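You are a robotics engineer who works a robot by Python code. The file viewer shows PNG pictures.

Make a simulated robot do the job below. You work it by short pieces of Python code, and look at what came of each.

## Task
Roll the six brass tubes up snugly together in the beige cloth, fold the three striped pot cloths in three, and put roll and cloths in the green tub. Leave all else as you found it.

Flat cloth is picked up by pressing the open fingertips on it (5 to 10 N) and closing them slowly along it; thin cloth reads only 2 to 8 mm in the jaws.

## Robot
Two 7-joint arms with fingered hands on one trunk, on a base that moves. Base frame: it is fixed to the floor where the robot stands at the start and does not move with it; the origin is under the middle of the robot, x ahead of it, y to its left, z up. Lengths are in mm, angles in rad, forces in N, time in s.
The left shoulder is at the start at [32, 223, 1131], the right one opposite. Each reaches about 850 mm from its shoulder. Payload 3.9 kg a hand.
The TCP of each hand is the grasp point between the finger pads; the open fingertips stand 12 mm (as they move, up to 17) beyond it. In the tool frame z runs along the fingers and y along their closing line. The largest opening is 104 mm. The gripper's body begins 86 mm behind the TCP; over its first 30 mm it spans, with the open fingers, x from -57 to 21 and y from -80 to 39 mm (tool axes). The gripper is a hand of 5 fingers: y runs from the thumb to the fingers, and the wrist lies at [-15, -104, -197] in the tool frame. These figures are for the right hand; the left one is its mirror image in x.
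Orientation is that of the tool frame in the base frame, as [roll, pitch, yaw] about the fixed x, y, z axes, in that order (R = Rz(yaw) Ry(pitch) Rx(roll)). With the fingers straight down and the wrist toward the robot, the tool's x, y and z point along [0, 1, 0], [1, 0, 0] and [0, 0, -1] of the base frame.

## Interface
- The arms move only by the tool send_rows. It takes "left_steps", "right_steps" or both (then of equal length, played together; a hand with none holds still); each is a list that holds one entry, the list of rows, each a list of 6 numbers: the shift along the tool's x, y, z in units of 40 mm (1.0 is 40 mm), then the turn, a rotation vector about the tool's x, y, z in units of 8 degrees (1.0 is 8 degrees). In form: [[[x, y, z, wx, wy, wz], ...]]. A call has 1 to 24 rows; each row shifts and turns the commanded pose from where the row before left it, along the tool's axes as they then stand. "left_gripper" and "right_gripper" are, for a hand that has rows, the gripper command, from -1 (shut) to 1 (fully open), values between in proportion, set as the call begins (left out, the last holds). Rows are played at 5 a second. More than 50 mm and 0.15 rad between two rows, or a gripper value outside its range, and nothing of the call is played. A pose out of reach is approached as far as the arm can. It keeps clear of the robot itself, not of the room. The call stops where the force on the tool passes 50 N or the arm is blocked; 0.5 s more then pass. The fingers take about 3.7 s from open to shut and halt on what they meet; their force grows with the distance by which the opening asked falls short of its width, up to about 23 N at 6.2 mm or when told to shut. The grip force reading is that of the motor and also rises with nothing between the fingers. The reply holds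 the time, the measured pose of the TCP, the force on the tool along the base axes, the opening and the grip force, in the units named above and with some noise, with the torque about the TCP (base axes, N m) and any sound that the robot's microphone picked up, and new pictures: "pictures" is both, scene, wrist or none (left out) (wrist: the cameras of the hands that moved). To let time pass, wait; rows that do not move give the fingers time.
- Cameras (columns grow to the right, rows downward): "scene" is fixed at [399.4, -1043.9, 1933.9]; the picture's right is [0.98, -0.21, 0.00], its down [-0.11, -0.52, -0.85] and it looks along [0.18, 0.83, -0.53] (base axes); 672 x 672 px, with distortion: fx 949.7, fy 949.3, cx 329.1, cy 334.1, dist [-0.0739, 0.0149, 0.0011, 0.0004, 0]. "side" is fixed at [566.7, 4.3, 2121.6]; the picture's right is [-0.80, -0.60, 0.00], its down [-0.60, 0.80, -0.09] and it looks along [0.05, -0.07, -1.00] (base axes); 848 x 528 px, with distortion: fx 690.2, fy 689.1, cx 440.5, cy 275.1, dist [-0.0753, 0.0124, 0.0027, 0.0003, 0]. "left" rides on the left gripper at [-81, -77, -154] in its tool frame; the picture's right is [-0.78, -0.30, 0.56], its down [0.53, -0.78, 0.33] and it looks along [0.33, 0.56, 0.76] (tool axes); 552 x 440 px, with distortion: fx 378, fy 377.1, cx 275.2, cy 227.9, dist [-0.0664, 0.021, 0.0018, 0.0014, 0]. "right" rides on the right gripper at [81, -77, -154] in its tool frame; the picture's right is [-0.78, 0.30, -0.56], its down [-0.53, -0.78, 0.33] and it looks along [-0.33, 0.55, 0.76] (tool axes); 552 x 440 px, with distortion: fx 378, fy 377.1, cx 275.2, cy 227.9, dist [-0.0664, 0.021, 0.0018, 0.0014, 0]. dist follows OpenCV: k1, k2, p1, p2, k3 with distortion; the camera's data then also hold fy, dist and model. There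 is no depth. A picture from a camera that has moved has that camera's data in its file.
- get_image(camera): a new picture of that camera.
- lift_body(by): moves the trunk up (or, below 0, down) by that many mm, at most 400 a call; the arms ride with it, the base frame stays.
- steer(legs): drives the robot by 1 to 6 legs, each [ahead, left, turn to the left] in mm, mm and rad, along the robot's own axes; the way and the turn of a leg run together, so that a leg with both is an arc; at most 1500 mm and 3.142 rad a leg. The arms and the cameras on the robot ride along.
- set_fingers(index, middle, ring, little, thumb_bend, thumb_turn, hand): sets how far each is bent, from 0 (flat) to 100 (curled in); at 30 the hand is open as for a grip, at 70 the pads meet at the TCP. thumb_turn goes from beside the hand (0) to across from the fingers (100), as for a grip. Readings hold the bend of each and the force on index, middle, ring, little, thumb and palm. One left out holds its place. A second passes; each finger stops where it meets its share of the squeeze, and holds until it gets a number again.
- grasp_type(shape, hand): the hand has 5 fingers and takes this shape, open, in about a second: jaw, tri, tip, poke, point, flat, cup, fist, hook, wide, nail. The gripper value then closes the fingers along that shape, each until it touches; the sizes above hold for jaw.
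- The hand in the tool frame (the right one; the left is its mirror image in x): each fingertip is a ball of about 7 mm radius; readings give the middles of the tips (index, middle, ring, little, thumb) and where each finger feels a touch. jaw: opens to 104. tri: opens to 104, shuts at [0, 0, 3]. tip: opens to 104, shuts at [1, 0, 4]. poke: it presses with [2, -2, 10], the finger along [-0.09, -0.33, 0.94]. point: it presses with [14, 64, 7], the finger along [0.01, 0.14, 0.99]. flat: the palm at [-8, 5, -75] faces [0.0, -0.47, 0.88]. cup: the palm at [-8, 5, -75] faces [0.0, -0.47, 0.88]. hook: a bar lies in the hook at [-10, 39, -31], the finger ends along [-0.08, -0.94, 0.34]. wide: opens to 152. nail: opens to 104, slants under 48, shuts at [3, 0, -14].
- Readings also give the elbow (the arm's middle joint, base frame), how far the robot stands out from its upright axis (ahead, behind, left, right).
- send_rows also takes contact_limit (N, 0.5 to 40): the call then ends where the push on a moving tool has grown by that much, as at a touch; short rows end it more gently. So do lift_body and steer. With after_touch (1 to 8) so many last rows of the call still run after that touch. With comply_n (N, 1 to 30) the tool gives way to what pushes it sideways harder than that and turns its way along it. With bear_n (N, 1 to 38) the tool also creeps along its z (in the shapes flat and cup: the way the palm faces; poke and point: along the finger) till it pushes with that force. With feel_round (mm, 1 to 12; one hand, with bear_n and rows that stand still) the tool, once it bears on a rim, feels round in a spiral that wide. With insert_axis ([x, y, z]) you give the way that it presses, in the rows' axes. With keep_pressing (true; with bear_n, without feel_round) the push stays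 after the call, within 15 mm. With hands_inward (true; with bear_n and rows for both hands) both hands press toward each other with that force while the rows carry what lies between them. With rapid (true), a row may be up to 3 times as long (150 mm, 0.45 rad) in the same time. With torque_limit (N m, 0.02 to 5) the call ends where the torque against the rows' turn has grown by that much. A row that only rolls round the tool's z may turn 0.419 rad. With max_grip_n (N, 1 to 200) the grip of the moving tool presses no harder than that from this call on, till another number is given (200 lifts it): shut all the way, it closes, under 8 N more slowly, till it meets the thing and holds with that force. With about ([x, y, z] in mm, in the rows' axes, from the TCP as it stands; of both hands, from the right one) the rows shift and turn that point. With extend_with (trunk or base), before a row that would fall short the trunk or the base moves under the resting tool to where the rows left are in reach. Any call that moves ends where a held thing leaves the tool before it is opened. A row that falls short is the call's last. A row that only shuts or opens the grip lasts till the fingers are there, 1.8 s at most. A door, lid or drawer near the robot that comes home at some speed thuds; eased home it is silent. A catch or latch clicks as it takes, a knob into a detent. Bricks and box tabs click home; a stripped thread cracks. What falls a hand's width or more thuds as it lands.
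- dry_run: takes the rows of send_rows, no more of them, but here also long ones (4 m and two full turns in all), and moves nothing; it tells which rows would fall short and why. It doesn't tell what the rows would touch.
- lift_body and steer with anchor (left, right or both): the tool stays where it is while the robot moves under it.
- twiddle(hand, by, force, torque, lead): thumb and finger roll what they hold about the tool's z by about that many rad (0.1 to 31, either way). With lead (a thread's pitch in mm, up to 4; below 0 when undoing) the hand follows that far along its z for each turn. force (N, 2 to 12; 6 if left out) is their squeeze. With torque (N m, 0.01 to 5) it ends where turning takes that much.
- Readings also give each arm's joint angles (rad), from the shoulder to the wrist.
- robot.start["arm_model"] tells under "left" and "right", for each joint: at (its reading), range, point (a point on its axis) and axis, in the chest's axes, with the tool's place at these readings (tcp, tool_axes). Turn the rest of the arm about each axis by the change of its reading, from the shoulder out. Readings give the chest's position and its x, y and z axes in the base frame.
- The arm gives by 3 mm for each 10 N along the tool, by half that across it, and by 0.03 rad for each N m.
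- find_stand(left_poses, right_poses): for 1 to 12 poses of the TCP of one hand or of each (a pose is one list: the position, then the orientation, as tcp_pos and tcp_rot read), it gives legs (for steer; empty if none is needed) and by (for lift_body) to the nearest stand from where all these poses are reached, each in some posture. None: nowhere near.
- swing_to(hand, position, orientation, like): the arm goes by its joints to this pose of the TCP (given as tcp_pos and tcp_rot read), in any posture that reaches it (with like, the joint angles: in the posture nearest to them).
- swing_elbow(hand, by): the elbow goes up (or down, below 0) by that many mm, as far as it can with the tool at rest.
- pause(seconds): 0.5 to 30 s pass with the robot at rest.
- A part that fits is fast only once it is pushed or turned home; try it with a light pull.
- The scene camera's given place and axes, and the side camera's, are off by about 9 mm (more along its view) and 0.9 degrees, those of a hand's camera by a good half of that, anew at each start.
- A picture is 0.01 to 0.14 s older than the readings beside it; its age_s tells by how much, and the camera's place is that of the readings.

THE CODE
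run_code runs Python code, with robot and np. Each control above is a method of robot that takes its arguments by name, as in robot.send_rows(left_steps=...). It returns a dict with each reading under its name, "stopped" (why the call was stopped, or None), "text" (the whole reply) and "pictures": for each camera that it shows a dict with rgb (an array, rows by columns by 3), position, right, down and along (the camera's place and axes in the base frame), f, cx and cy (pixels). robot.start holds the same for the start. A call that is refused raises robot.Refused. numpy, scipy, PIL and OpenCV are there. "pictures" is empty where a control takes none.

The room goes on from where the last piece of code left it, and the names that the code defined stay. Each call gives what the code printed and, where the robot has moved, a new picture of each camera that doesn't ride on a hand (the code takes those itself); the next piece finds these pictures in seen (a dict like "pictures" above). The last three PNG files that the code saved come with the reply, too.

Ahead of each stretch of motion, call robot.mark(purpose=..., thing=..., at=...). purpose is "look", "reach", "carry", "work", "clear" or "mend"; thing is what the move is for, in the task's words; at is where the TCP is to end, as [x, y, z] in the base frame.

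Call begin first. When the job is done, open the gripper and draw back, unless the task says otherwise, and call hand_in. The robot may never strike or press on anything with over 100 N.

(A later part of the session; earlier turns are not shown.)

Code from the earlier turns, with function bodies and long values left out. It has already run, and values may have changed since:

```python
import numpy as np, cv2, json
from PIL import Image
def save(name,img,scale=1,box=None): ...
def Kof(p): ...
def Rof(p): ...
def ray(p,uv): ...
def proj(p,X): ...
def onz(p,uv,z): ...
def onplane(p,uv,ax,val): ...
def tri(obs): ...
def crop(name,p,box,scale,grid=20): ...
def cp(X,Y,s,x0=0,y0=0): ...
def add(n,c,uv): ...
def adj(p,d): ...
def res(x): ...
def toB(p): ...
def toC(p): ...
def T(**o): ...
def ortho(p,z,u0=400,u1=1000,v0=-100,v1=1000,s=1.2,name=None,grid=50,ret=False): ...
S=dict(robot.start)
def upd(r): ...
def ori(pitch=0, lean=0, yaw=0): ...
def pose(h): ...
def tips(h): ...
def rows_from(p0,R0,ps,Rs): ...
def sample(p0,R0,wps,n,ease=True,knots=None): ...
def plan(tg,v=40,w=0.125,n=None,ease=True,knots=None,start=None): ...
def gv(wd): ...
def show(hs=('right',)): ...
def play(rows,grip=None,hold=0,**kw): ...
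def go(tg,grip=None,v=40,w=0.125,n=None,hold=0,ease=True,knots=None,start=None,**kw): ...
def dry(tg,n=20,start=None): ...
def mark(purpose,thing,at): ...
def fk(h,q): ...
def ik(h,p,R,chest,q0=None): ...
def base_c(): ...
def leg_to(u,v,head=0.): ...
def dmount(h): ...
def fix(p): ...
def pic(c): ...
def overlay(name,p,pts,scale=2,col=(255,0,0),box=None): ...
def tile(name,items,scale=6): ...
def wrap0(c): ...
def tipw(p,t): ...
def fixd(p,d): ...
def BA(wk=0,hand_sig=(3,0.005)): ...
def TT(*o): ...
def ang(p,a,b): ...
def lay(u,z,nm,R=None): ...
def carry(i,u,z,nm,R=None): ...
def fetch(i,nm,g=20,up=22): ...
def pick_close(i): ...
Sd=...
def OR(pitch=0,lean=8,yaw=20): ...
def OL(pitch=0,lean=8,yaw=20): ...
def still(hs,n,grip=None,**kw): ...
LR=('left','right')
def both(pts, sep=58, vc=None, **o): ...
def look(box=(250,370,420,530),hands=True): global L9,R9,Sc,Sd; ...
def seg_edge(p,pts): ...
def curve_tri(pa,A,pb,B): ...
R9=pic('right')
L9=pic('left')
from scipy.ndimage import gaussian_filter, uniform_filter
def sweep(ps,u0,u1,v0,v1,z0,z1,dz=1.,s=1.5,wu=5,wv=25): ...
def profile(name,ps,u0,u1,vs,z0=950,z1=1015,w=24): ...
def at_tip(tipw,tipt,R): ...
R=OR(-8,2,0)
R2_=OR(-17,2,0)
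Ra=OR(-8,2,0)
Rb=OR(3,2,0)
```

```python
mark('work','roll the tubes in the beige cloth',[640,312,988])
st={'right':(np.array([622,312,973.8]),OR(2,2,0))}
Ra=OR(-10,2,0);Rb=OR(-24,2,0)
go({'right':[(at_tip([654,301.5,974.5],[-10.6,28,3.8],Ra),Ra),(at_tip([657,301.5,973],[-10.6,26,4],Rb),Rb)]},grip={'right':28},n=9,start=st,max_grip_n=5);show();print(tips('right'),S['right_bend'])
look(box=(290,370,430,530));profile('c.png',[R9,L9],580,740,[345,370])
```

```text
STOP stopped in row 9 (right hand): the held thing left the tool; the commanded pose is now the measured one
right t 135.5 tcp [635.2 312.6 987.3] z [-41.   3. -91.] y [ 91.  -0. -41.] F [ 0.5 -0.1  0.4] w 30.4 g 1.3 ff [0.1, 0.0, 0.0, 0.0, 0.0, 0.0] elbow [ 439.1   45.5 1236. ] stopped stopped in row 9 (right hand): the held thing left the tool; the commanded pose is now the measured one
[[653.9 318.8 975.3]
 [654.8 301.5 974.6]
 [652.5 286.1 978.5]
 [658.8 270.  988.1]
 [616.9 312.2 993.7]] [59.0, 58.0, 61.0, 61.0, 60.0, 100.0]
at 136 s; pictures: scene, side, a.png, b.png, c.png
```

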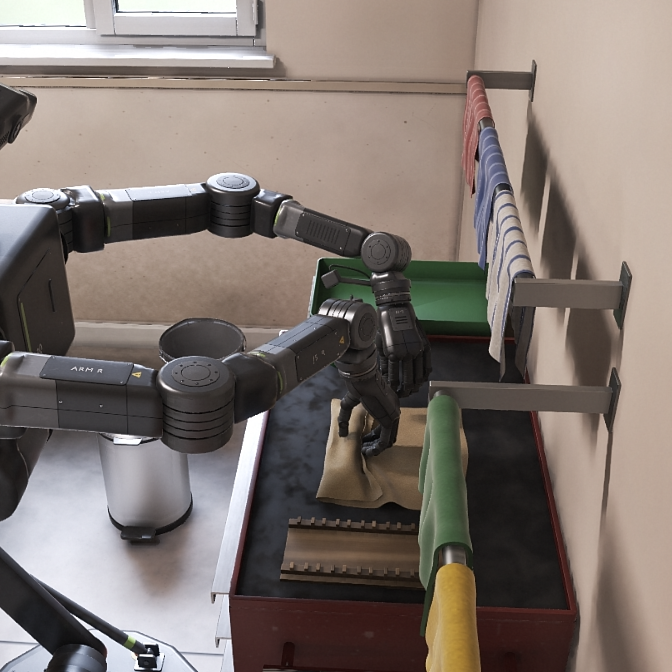

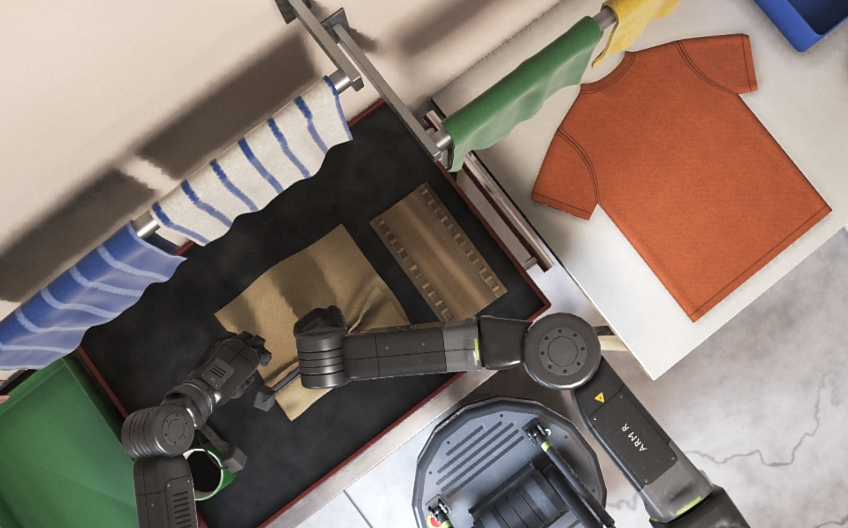

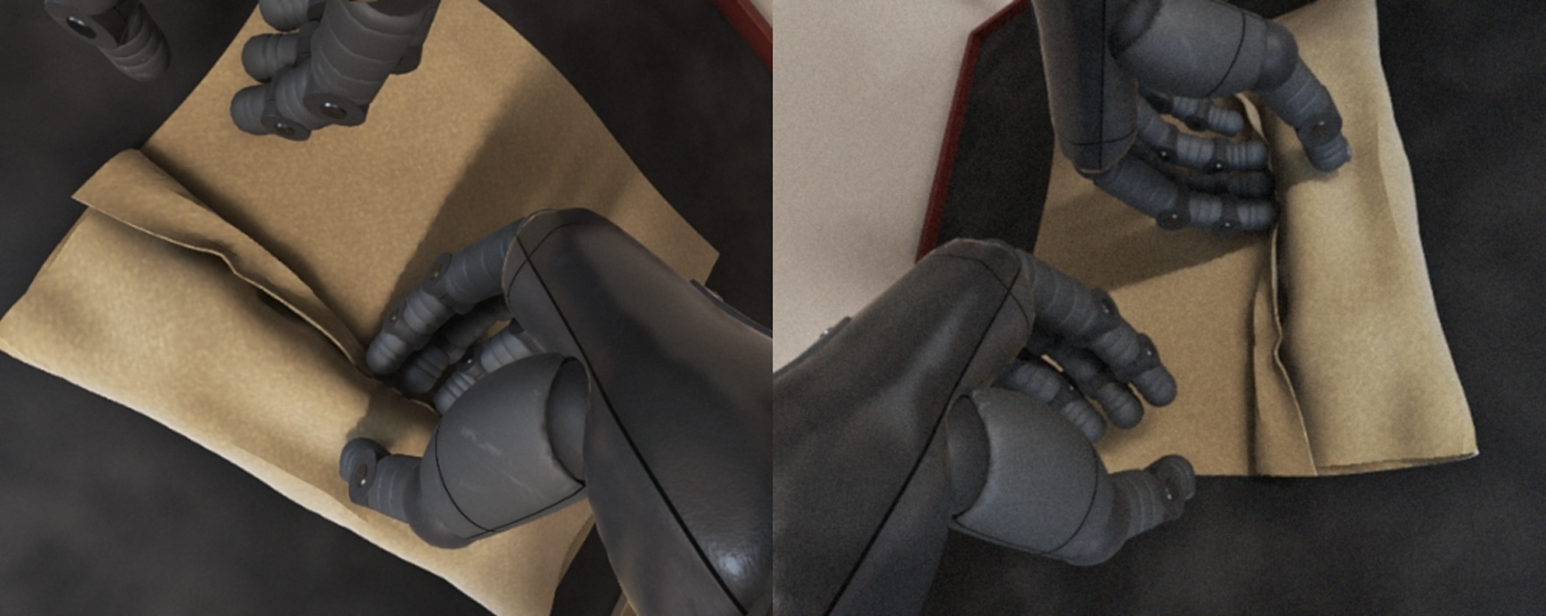

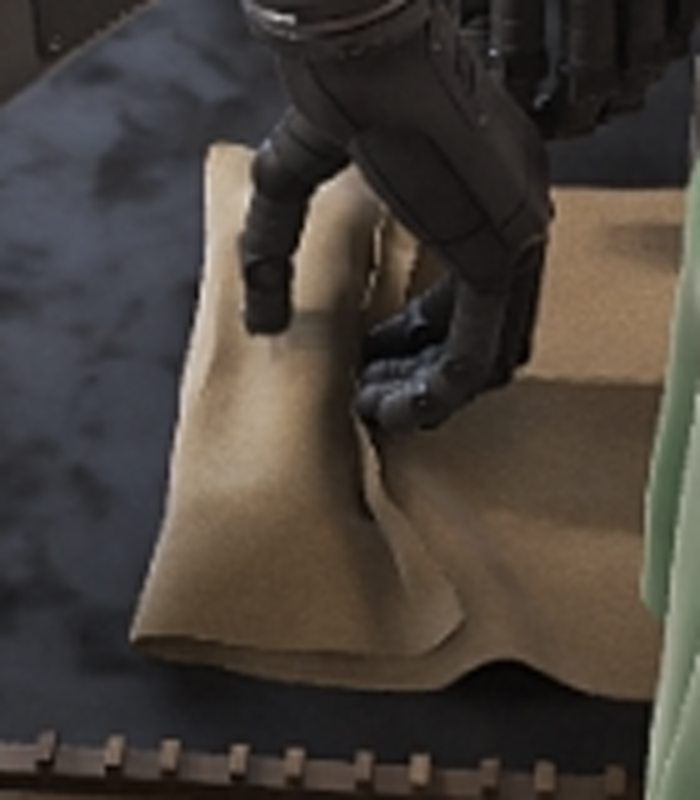

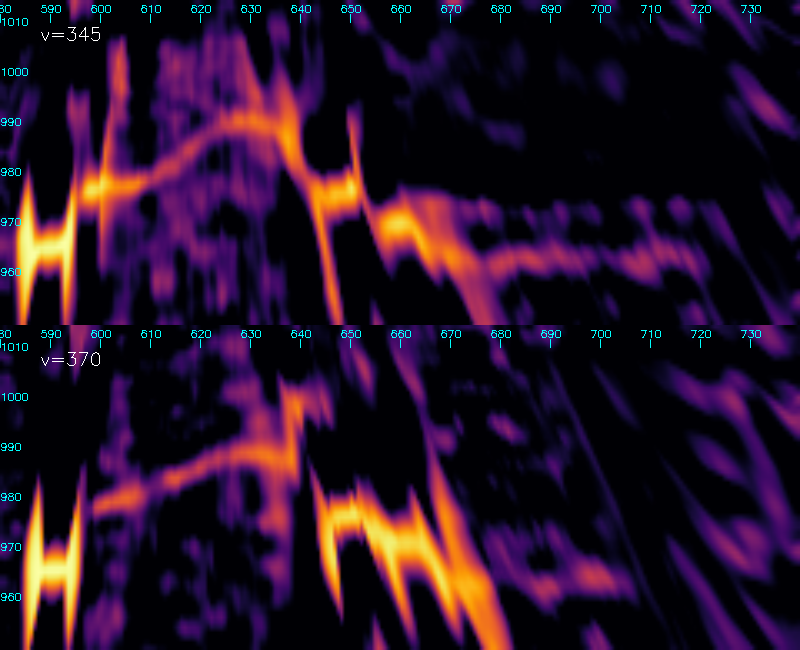

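```python
mark('mend','hem of the beige cloth',[672,259,975])
p,R=pose('right')
tg={'right':[(p+[4,0,10],R),([655,290,1018],OR(-14,5,8)),([672,257,1012],OR(-6,9,21))],
    'left':[([690,420,1012],OL(0,2,70)),([684,400,1020],OL(-3,6,45)),([672,367,1012],OL(-6,9,21))]}
go(tg,grip={'right':36},n=3,knots=[0,.9,.95,1]) if False else None
go({'right':[(p+[3,0,12],R)]},grip={'right':36},n=2)
tg={'right':[([655,285,1020],OR(-14,5,10)),([672,257,1014],OR(-6,9,21))],
    'left':[([686,408,1020],OL(-3,6,50)),([672,367,1014],OL(-6,9,21))]}
go(tg,grip={'right':0,'left':0});show(LR)
look(box=(290,370,430,530));ortho(Sd,967.5,u0=560,u1=860,v0=160,v1=460,s=3.2,name='b.png',grid=20);profile('c.png',[R9,L9],570,730,[285,312,340])
```

```text
left t 139.1 tcp [ 672.2  366.3 1014.6] z [-15. -11. -98.] y [ 93. -35. -10.] F [ 0.2  0.1 -0.1] w 0.0 g 2.6 ff [0.1, 0.1, 0.1, 0.0, 0.1, 0.1] elbow [ 397.1  645.5 1290. ] stopped None
right t 139.1 tcp [ 671.5  256.1 1013.6] z [-15.  11. -98.] y [ 93.  35. -11.] F [0.  0.2 0. ] w 0.0 g 3.4 ff [0.0, 0.1, 0.0, 0.0, 0.0, 0.1] elbow [ 422.1  -56.9 1232. ] stopped None
at 139 s; pictures: scene, side, a.png, b.png, c.png
```

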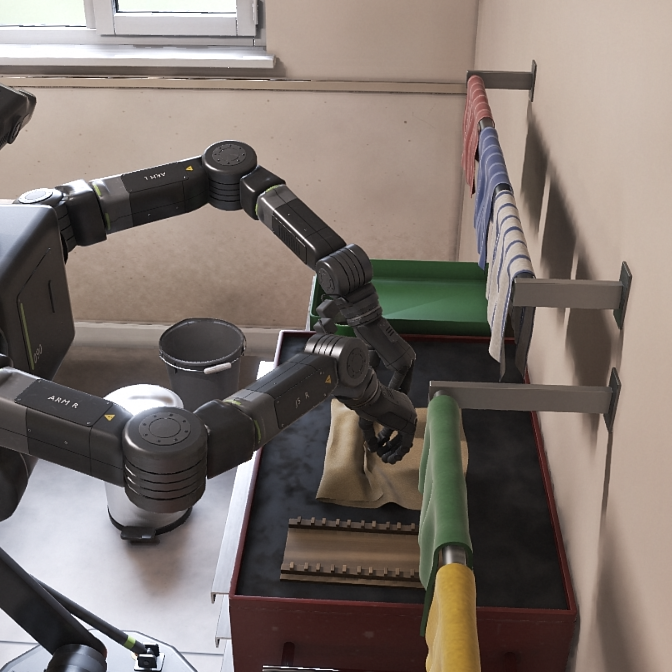

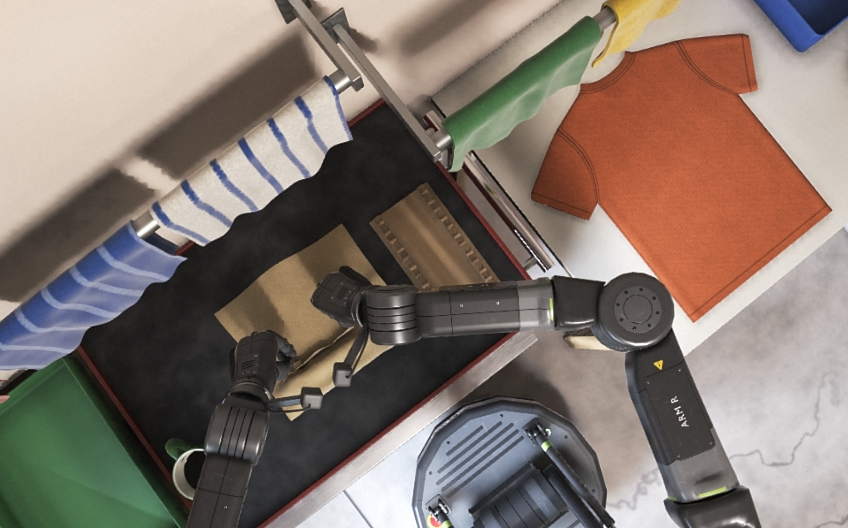

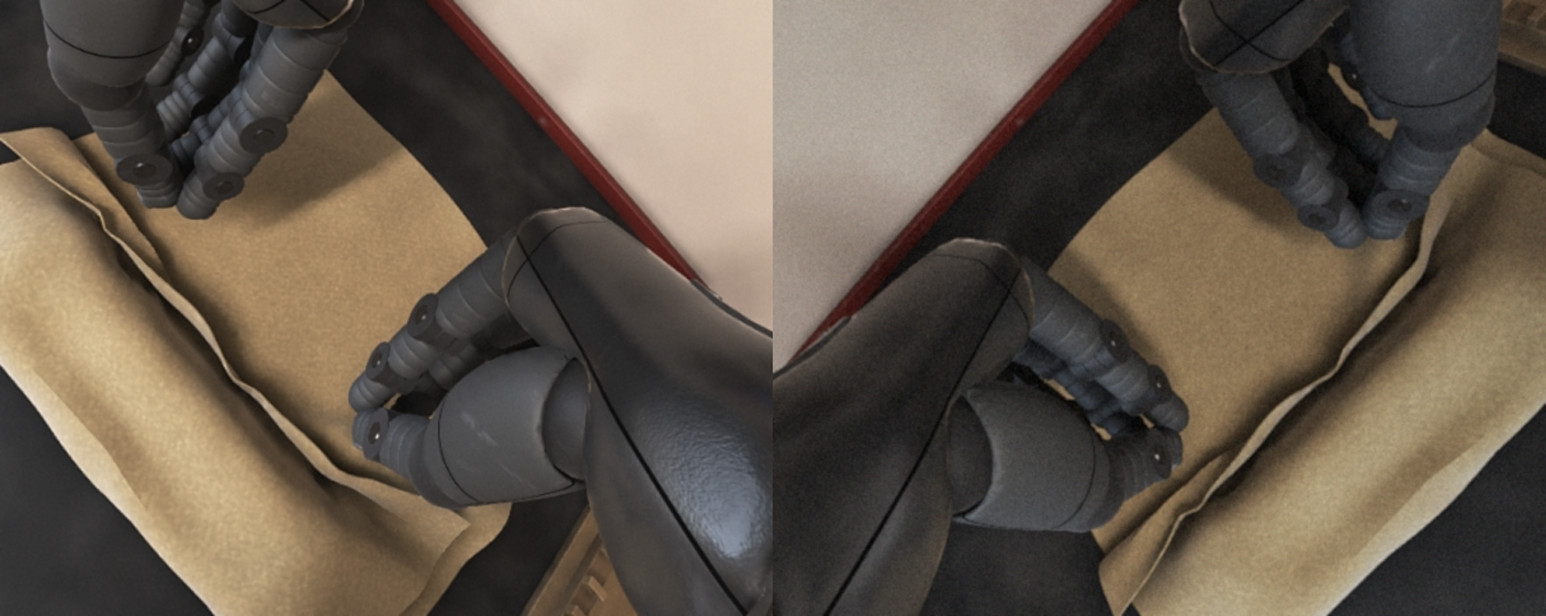

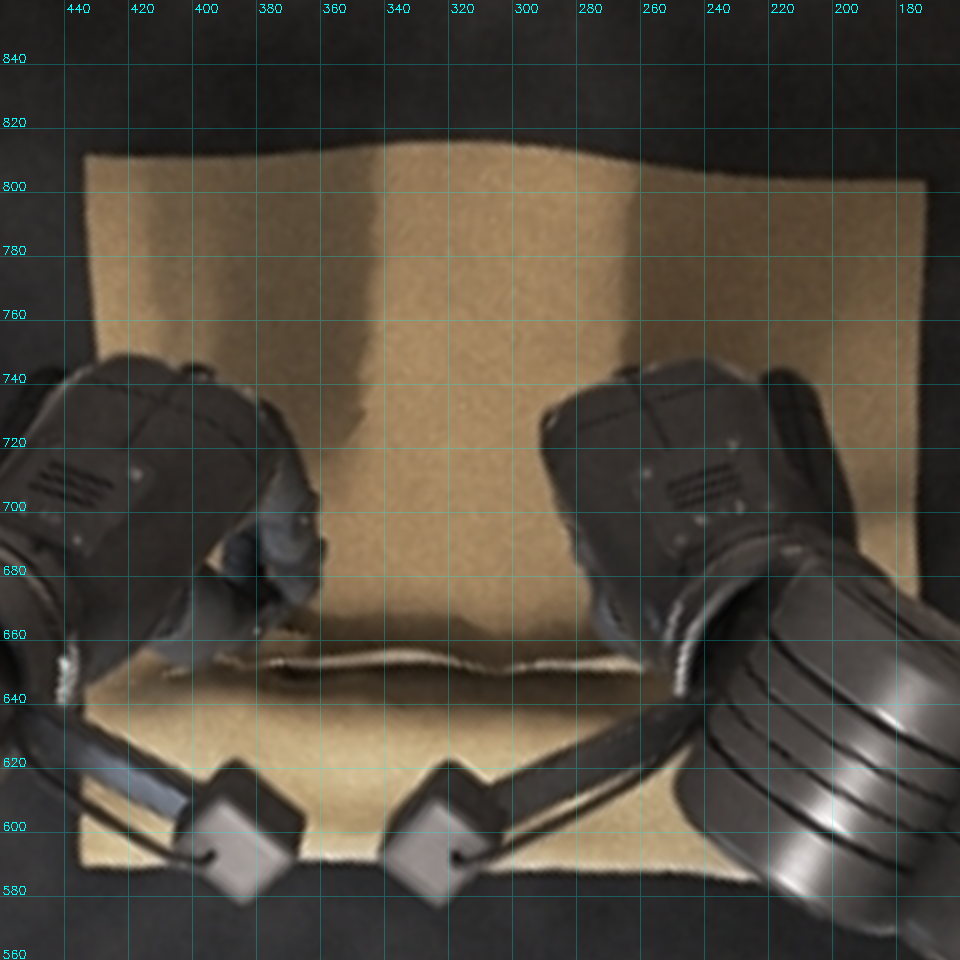

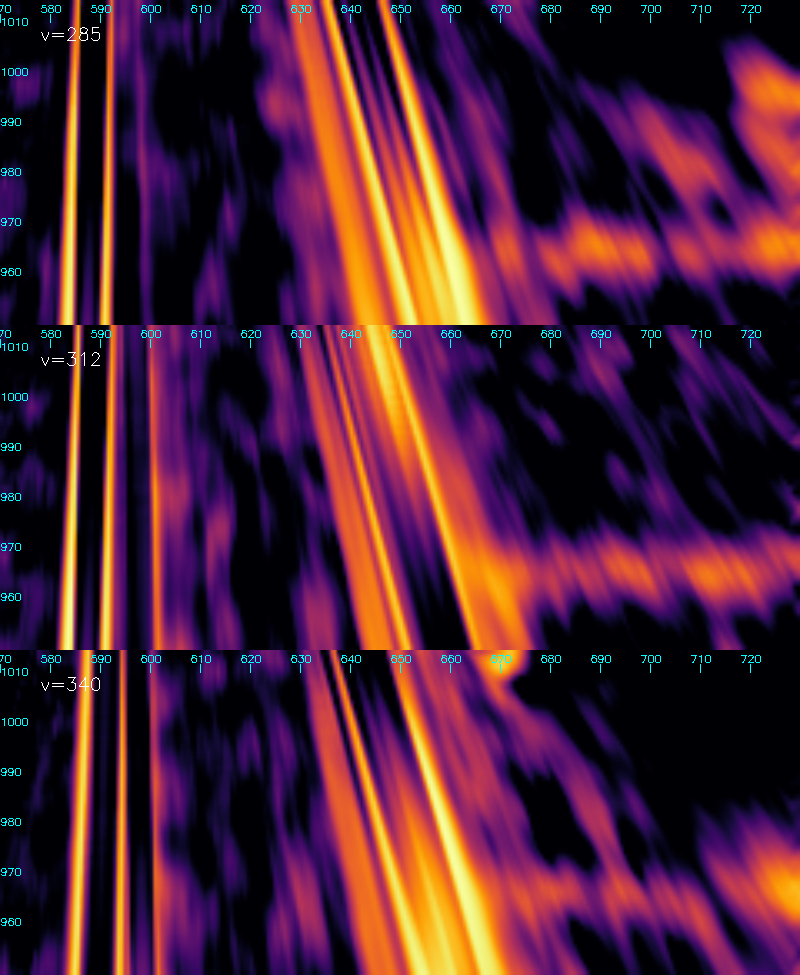

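```python
VC=310
o=dict(lean=9,yaw=21)
mark('work','cinch the tubes in the beige cloth',[661,VC-53,973])
tg={'right':[([683,VC-53,995],OR(-3,**o)),([683,VC-53,977],OR(-3,**o)),([672,VC-53,975.5],OR(-3,**o))],'left':[([686,VC+53,995],OL(-3,**o)),([686,VC+53,977],OL(-3,**o)),([674,VC+53,975.5],OL(-3,**o))]}
go(tg,n=9,knots=[0,.35,.7,1]);show(LR)
still(LR,3,bear_n=4);show(LR);print(tips('left'),tips('right'))
pl,Rl=pose('left');pr,Rr=pose('right')
go({'right':[(pr+[-11.5,-2,0],Rr)],'left':[(pl+[-11.5,2,0],Rl)]},grip={'left':25,'right':25},n=5,ease=False,hold=1,bear_n=5,max_grip_n=200);show(LR);print(tips('left'),tips('right'))
look(box=(290,370,430,530));ortho(Sd,967.5,u0=560,u1=860,v0=160,v1=460,s=3.2,name='c.png',grid=20)
```

```text
left t 141.5 tcp [673.7 363.  975.3] z [-10. -13. -99.] y [ 93. -36.  -5.] F [0.2 0.4 0.3] w 0.0 g 23.2 ff [0.0, 0.0, 0.0, 0.0, 0.0, 0.1] elbow [ 399.3  645.1 1271. ] stopped None
right t 141.5 tcp [672.4 256.8 975.8] z [-11.  13. -99.] y [93. 36. -5.] F [0.1 0.1 0. ] w 0.0 g 4.4 ff [0.1, 0.1, 0.0, 0.0, 0.1, 0.0] elbow [ 417.5  -62.4 1207. ] stopped None
left t 142.7 tcp [673.4 361.9 973.4] z [-10. -13. -99.] y [ 93. -36.  -5.] F [0.5 0.2 3.5] w 0.0 g 22.8 ff [0.1, 0.0, 0.2, 0.0, 0.1, 0.0] elbow [ 399.6  644.2 1270. ] stopped None
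right t 142.7 tcp [672.1 257.6 972.8] z [-10.  13. -99.] y [93. 36. -5.] F [ 0.6 -0.2  3. ] w 0.0 g 5.8 ff [0.0, 0.0, 0.1, 0.1, 0.1, 0.0] elbow [ 418.1  -61.1 1206. ] stopped None
[[674.9 356.  970.2]
 [676.7 370.1 967.8]
 [682.1 386.7 968.6]
 [690.8 402.  978.4]
 [672.8 363.7 972.1]] [[672.  264.9 970.3]
 [676.2 246.7 968.7]
 [681.7 231.9 969.1]
 [689.4 218.1 977.8]
 [665.4 255.7 969.7]]
left t 144.5 tcp [663.4 364.2 973.6] z [-10. -13. -99.] y [ 93. -36.  -5.] F [ 1.1 -0.2  4.1] w 25.9 g 10.1 ff [0.1, 2.3, 0.1, 0.0, 0.1, 0.0] elbow [ 395.2  652.3 1271. ] stopped None
right t 144.5 tcp [661.2 256.5 973.5] z [-10.  13. -99.] y [93. 36. -5.] F [1.4 0.7 4.8] w 22.6 g 0.1 ff [0.0, 0.7, 1.9, 0.0, 0.0, 0.0] elbow [ 415.   -68.3 1205. ] stopped None
[[673.7 354.1 972.2]
 [687.5 365.9 967.7]
 [689.3 382.5 967.8]
 [698.2 398.4 978.6]
 [653.2 366.4 975.1]] [[669.8 265.8 972.3]
 [683.  253.  968.4]
 [686.1 237.1 968.1]
 [695.8 222.8 977.6]
 [658.4 256.5 974.8]]
at 145 s; pictures: scene, side, a.png, b.png, c.png
```

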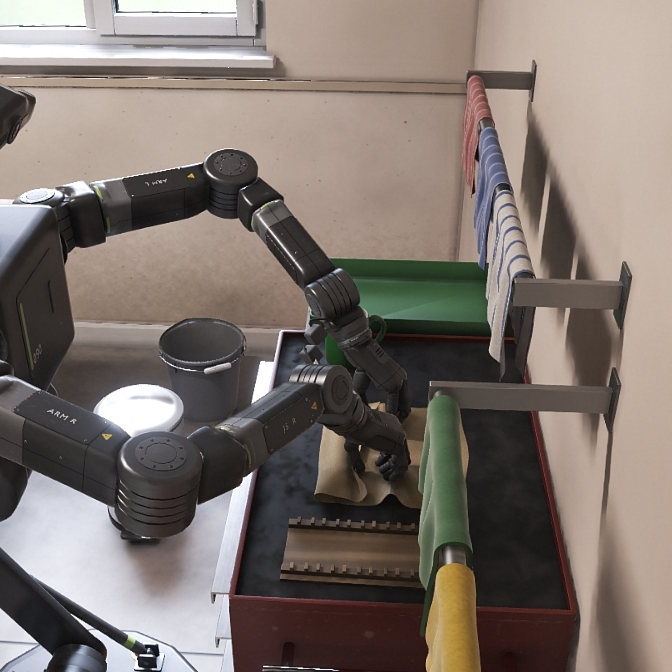

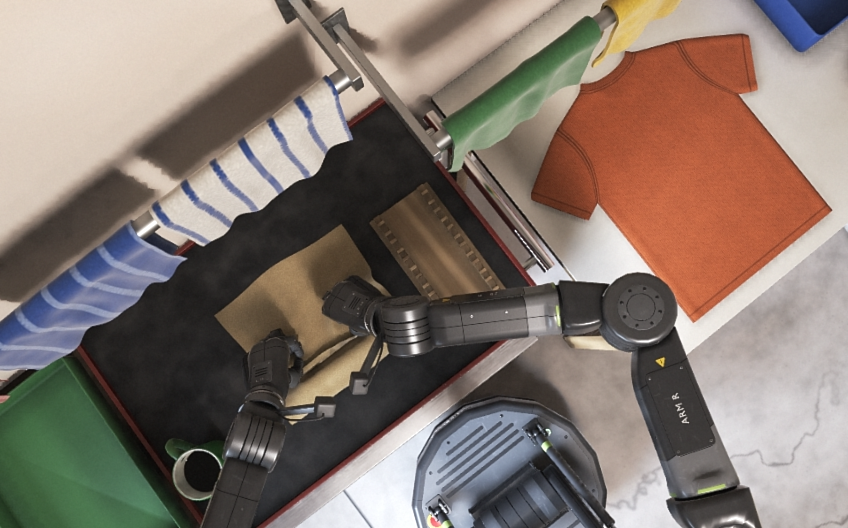

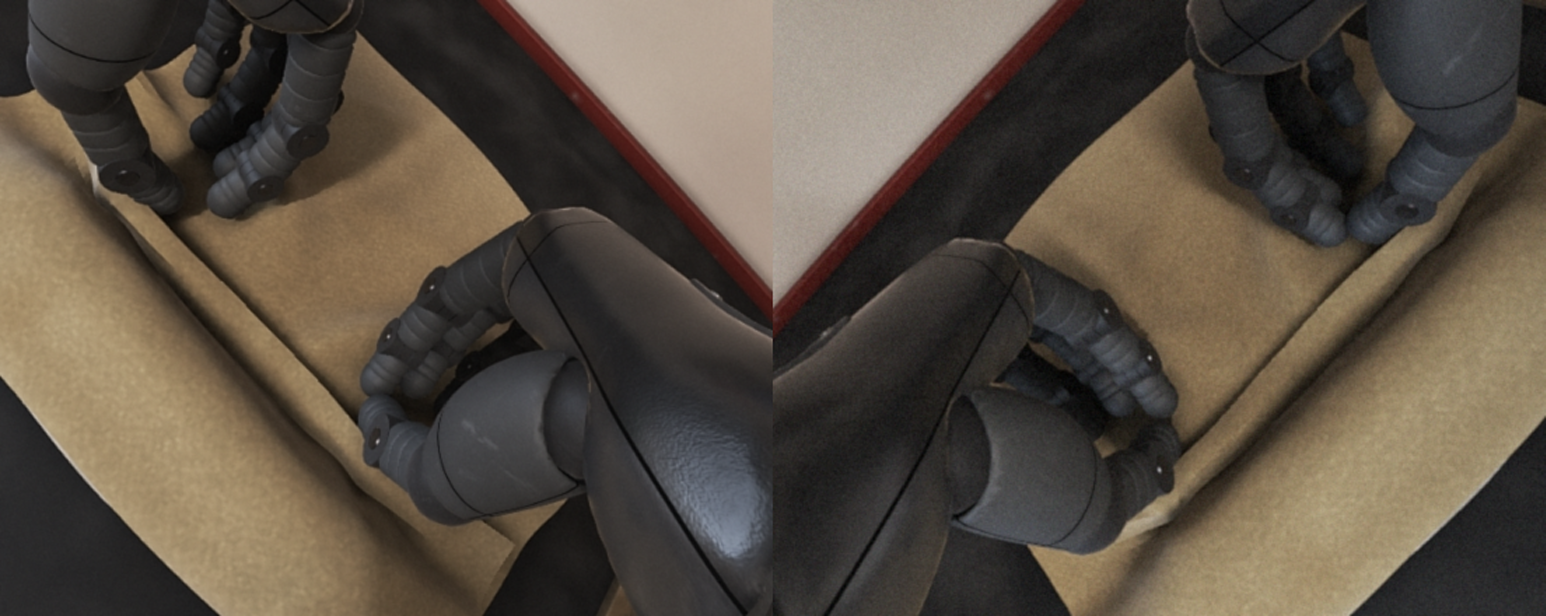

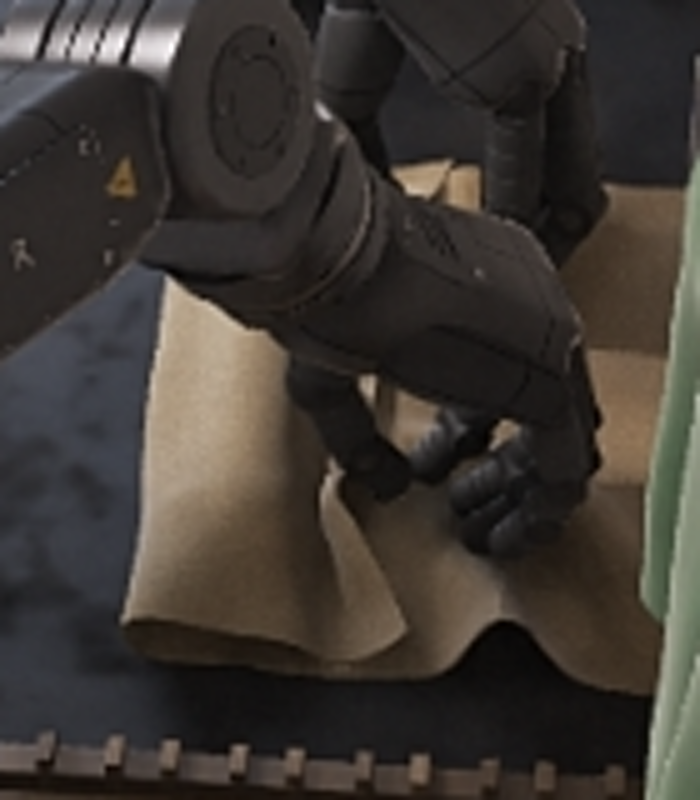

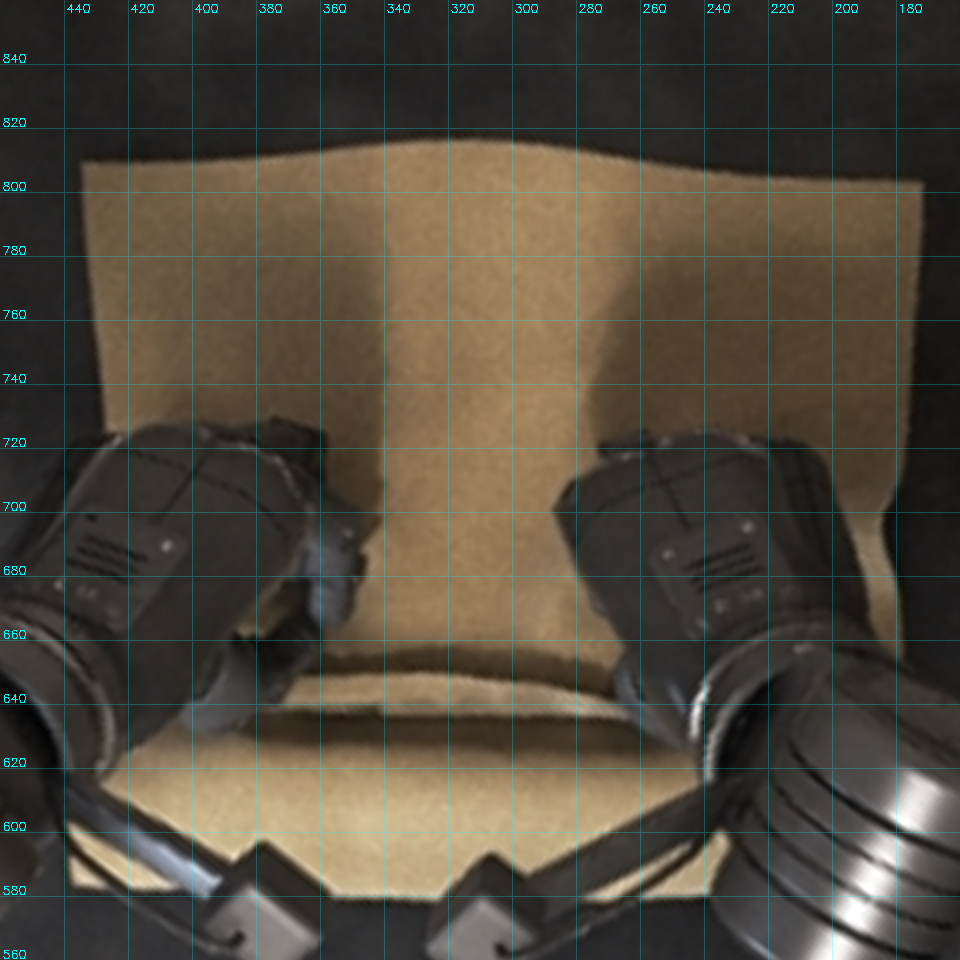

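```python
print(S['left_bend'],S['right_bend'])
pl,Rl=pose('left');pr,Rr=pose('right')
mark('reach','beige cloth, to pin it and cinch the loop',[611,318,974])
go({'right':[(pr+[5,0,8],Rr),(pr+[9,0,32],Rr)],'left':[(pl+[5,0,8],Rl),(pl+[9,0,32],Rl)]},n=4)
print(S['left_bend'],S['right_bend'],S['left_fingertips'],S['right_fingertips'])
tg={'left':[([715,350,1005],OL(0,6,40)),([738,330,990],OL(0,3,52)),([738,330,976],OL(0,3,52))],
    'right':[([650,270,1022],OR(0,6,12)),([620,312,1020],OR(0,2,0)),([616,318,1012],OR(0,2,0))]}
dry(tg)
go(tg,grip={'left':20,'right':82},n=12);show(LR)
look(box=(290,370,430,530));profile('c.png',[R9,L9],560,720,[345,370])
```

```text
[67.0, 59.0, 62.0, 63.0, 64.0, 100.0] [70.0, 61.0, 63.0, 63.0, 82.0, 100.0]
[61.0, 61.0, 61.0, 61.0, 61.0, 100.0] [60.0, 60.0, 60.0, 61.0, 61.0, 100.0] [[-6.3, 19.0, 4.3], [11.1, 18.9, 4.2], [26.9, 19.9, 0.3], [42.0, 20.3, -12.6], [-0.5, -20.4, 3.0]] [[5.8, 21.3, 4.0], [-11.9, 20.2, 4.0], [-27.2, 20.3, 0.0], [-42.7, 21.6, -12.2], [0.5, -20.8, 2.9]]
every row is in reach
left fingertips at the last pose, as now bent (base frame): [[801.0, 99.0, 972.0], [817.0, 105.0, 971.0], [832.0, 110.0, 974.0], [847.0, 115.0, 986.0], [792.0, 137.0, 973.0]]
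right fingertips at the last pose, as now bent (base frame): [[700.0, 141.0, 1008.0], [695.0, 124.0, 1007.0], [691.0, 109.0, 1011.0], [688.0, 93.0, 1022.0], [659.0, 146.0, 1009.0]]
left t 149.4 tcp [738.  329.5 976. ] z [  -5.   -3. -100.] y [ 61. -79.  -1.] F [-0.1  0.3  0.3] w 19.6 g 0.0 ff [0.0, 0.0, 0.0, 0.1, 0.0, 0.0] elbow [ 425.9  565.3 1221. ] stopped None
right t 149.4 tcp [ 615.6  318.  1012.2] z [   0.    3. -100.] y [100.   0.   0.] F [ 0.1 -0.1 -0.2] w 84.3 g 0.2 ff [0.1, 0.0, 0.0, 0.0, 0.0, 0.0] elbow [ 435.7    2.  1230. ] stopped None
at 149 s; pictures: scene, side, a.png, b.png, c.png
```

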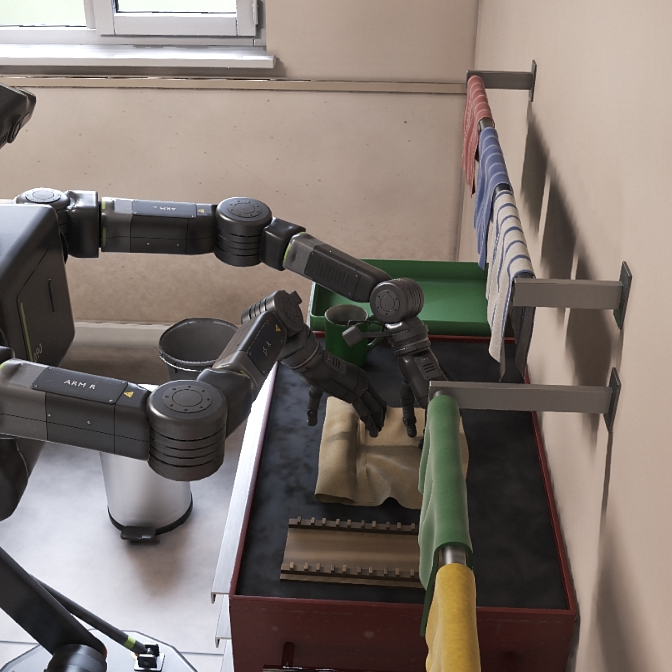

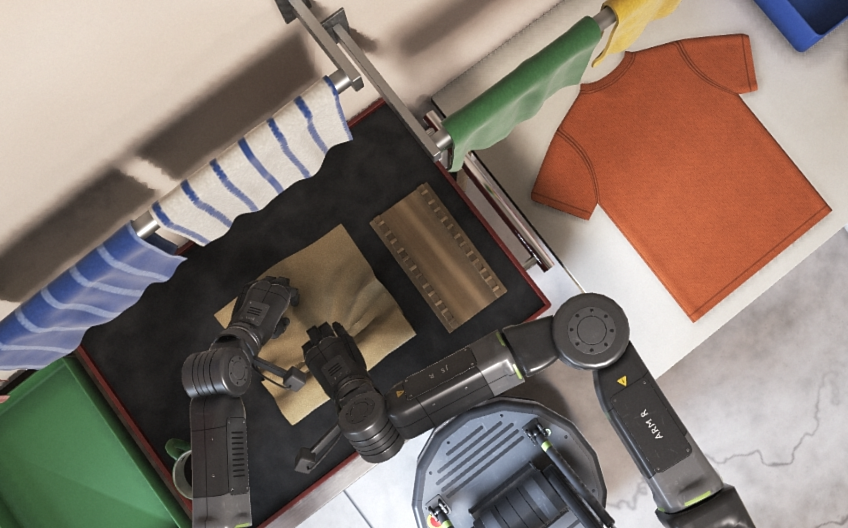

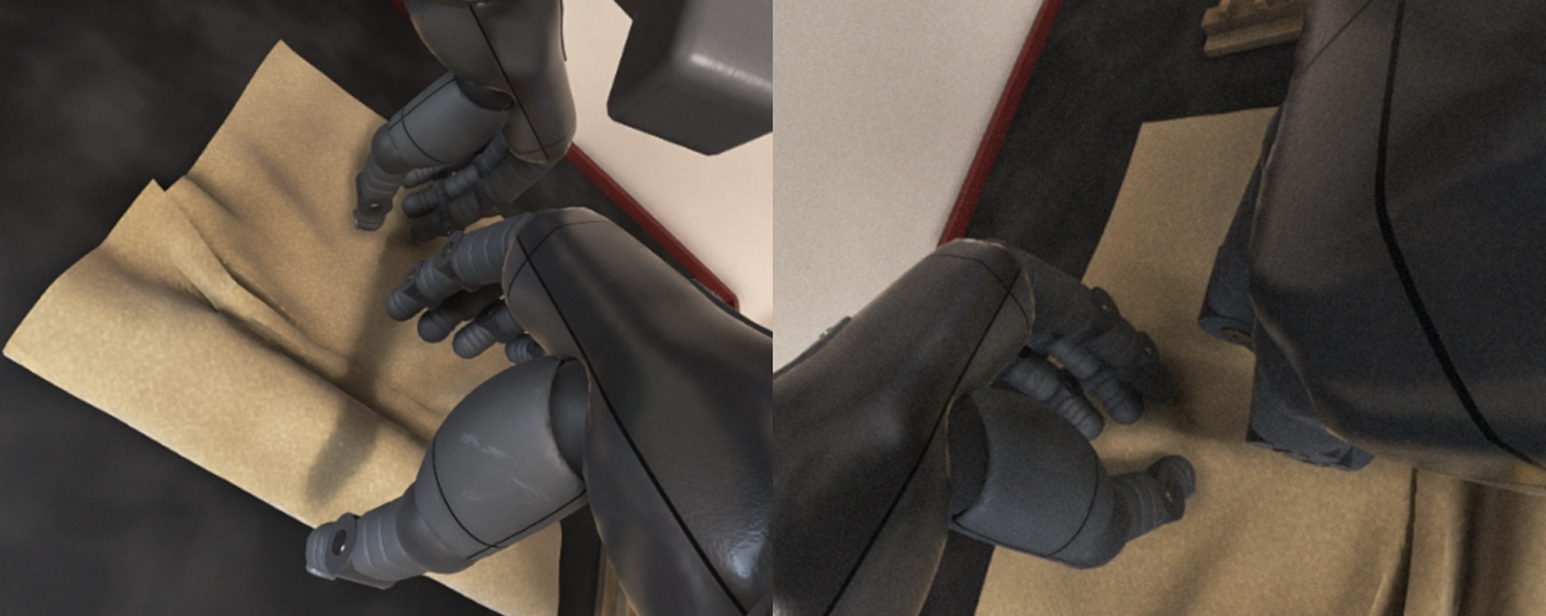

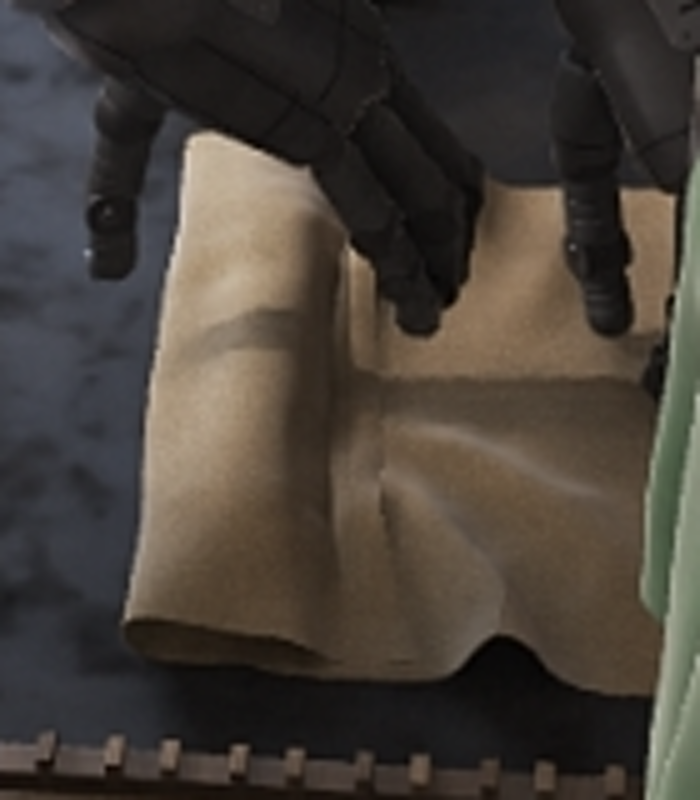

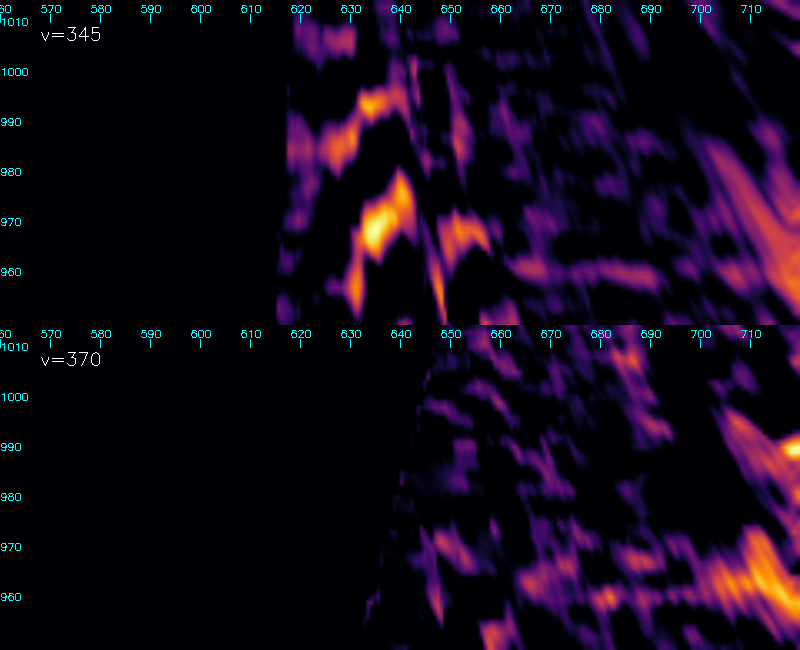

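```python
mark('work','cinch the tubes in the beige cloth',[578,318,974])
still(('left',),4,bear_n=7,keep_pressing=True);show(('left',))
go({'right':[([606,318,995],OR(0,2,0)),([603,318,976],OR(0,2,0)),([598,318,974.6],OR(0,2,0))]},n=5);show();print(tips('right'))
go({'right':[([578,318,974.4],OR(0,2,0))]},v=2.5,ease=False,hold=2);show(LR);print(tips('right'),S['right_bend'])
look(box=(290,370,430,530));ortho(Sd,967.5,u0=540,u1=840,v0=160,v1=460,s=3.2,name='c.png',grid=20)
```

```text
left t 150.3 tcp [738.  329.4 972.3] z [  -4.   -3. -100.] y [ 61. -79.   0.] F [ 0.6 -0.2  6.5] w 19.9 g 0.1 ff [0.1, 0.2, 0.1, 0.0, 0.1, 0.1] elbow [ 425.9  565.3 1218. ] stopped None
right t 151.8 tcp [597.7 318.1 974.5] z [  -1.    3. -100.] y [100.   0.  -1.] F [0.  0.2 0.2] w 84.3 g 0.1 ff [0.1, 0.0, 0.0, 0.0, 0.0, 0.1] elbow [ 434.1    0.5 1211. ] stopped None
[[645.2 323.9 970.3]
 [644.9 307.  969.9]
 [645.8 290.  973.7]
 [647.  274.4 987.9]
 [549.2 318.3 972.3]]
left t 154.4 tcp [738.  330.1 972.6] z [  -4.   -3. -100.] y [ 61. -79.   0.] F [-0.5  0.9  6.6] w 18.8 g 0.1 ff [0.0, 1.0, 0.0, 0.0, 0.0, 0.0] elbow [ 426.2  564.4 1218. ] stopped None
right t 154.4 tcp [577.6 318.2 974.7] z [   0.    3. -100.] y [100.   0.   0.] F [1.3 0.2 0.8] w 84.1 g 0.0 ff [0.0, 0.2, 0.0, 0.1, 0.0, 0.0] elbow [ 433.   -3. 1209.] stopped None
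[[625.1 323.9 971. ]
 [627.1 307.2 969.8]
 [625.6 290.  974.4]
 [626.6 274.4 988.6]
 [529.1 318.4 972. ]] [38.0, 38.0, 38.0, 39.0, 38.0, 98.0]
at 154 s; pictures: scene, side, a.png, b.png, c.png
```

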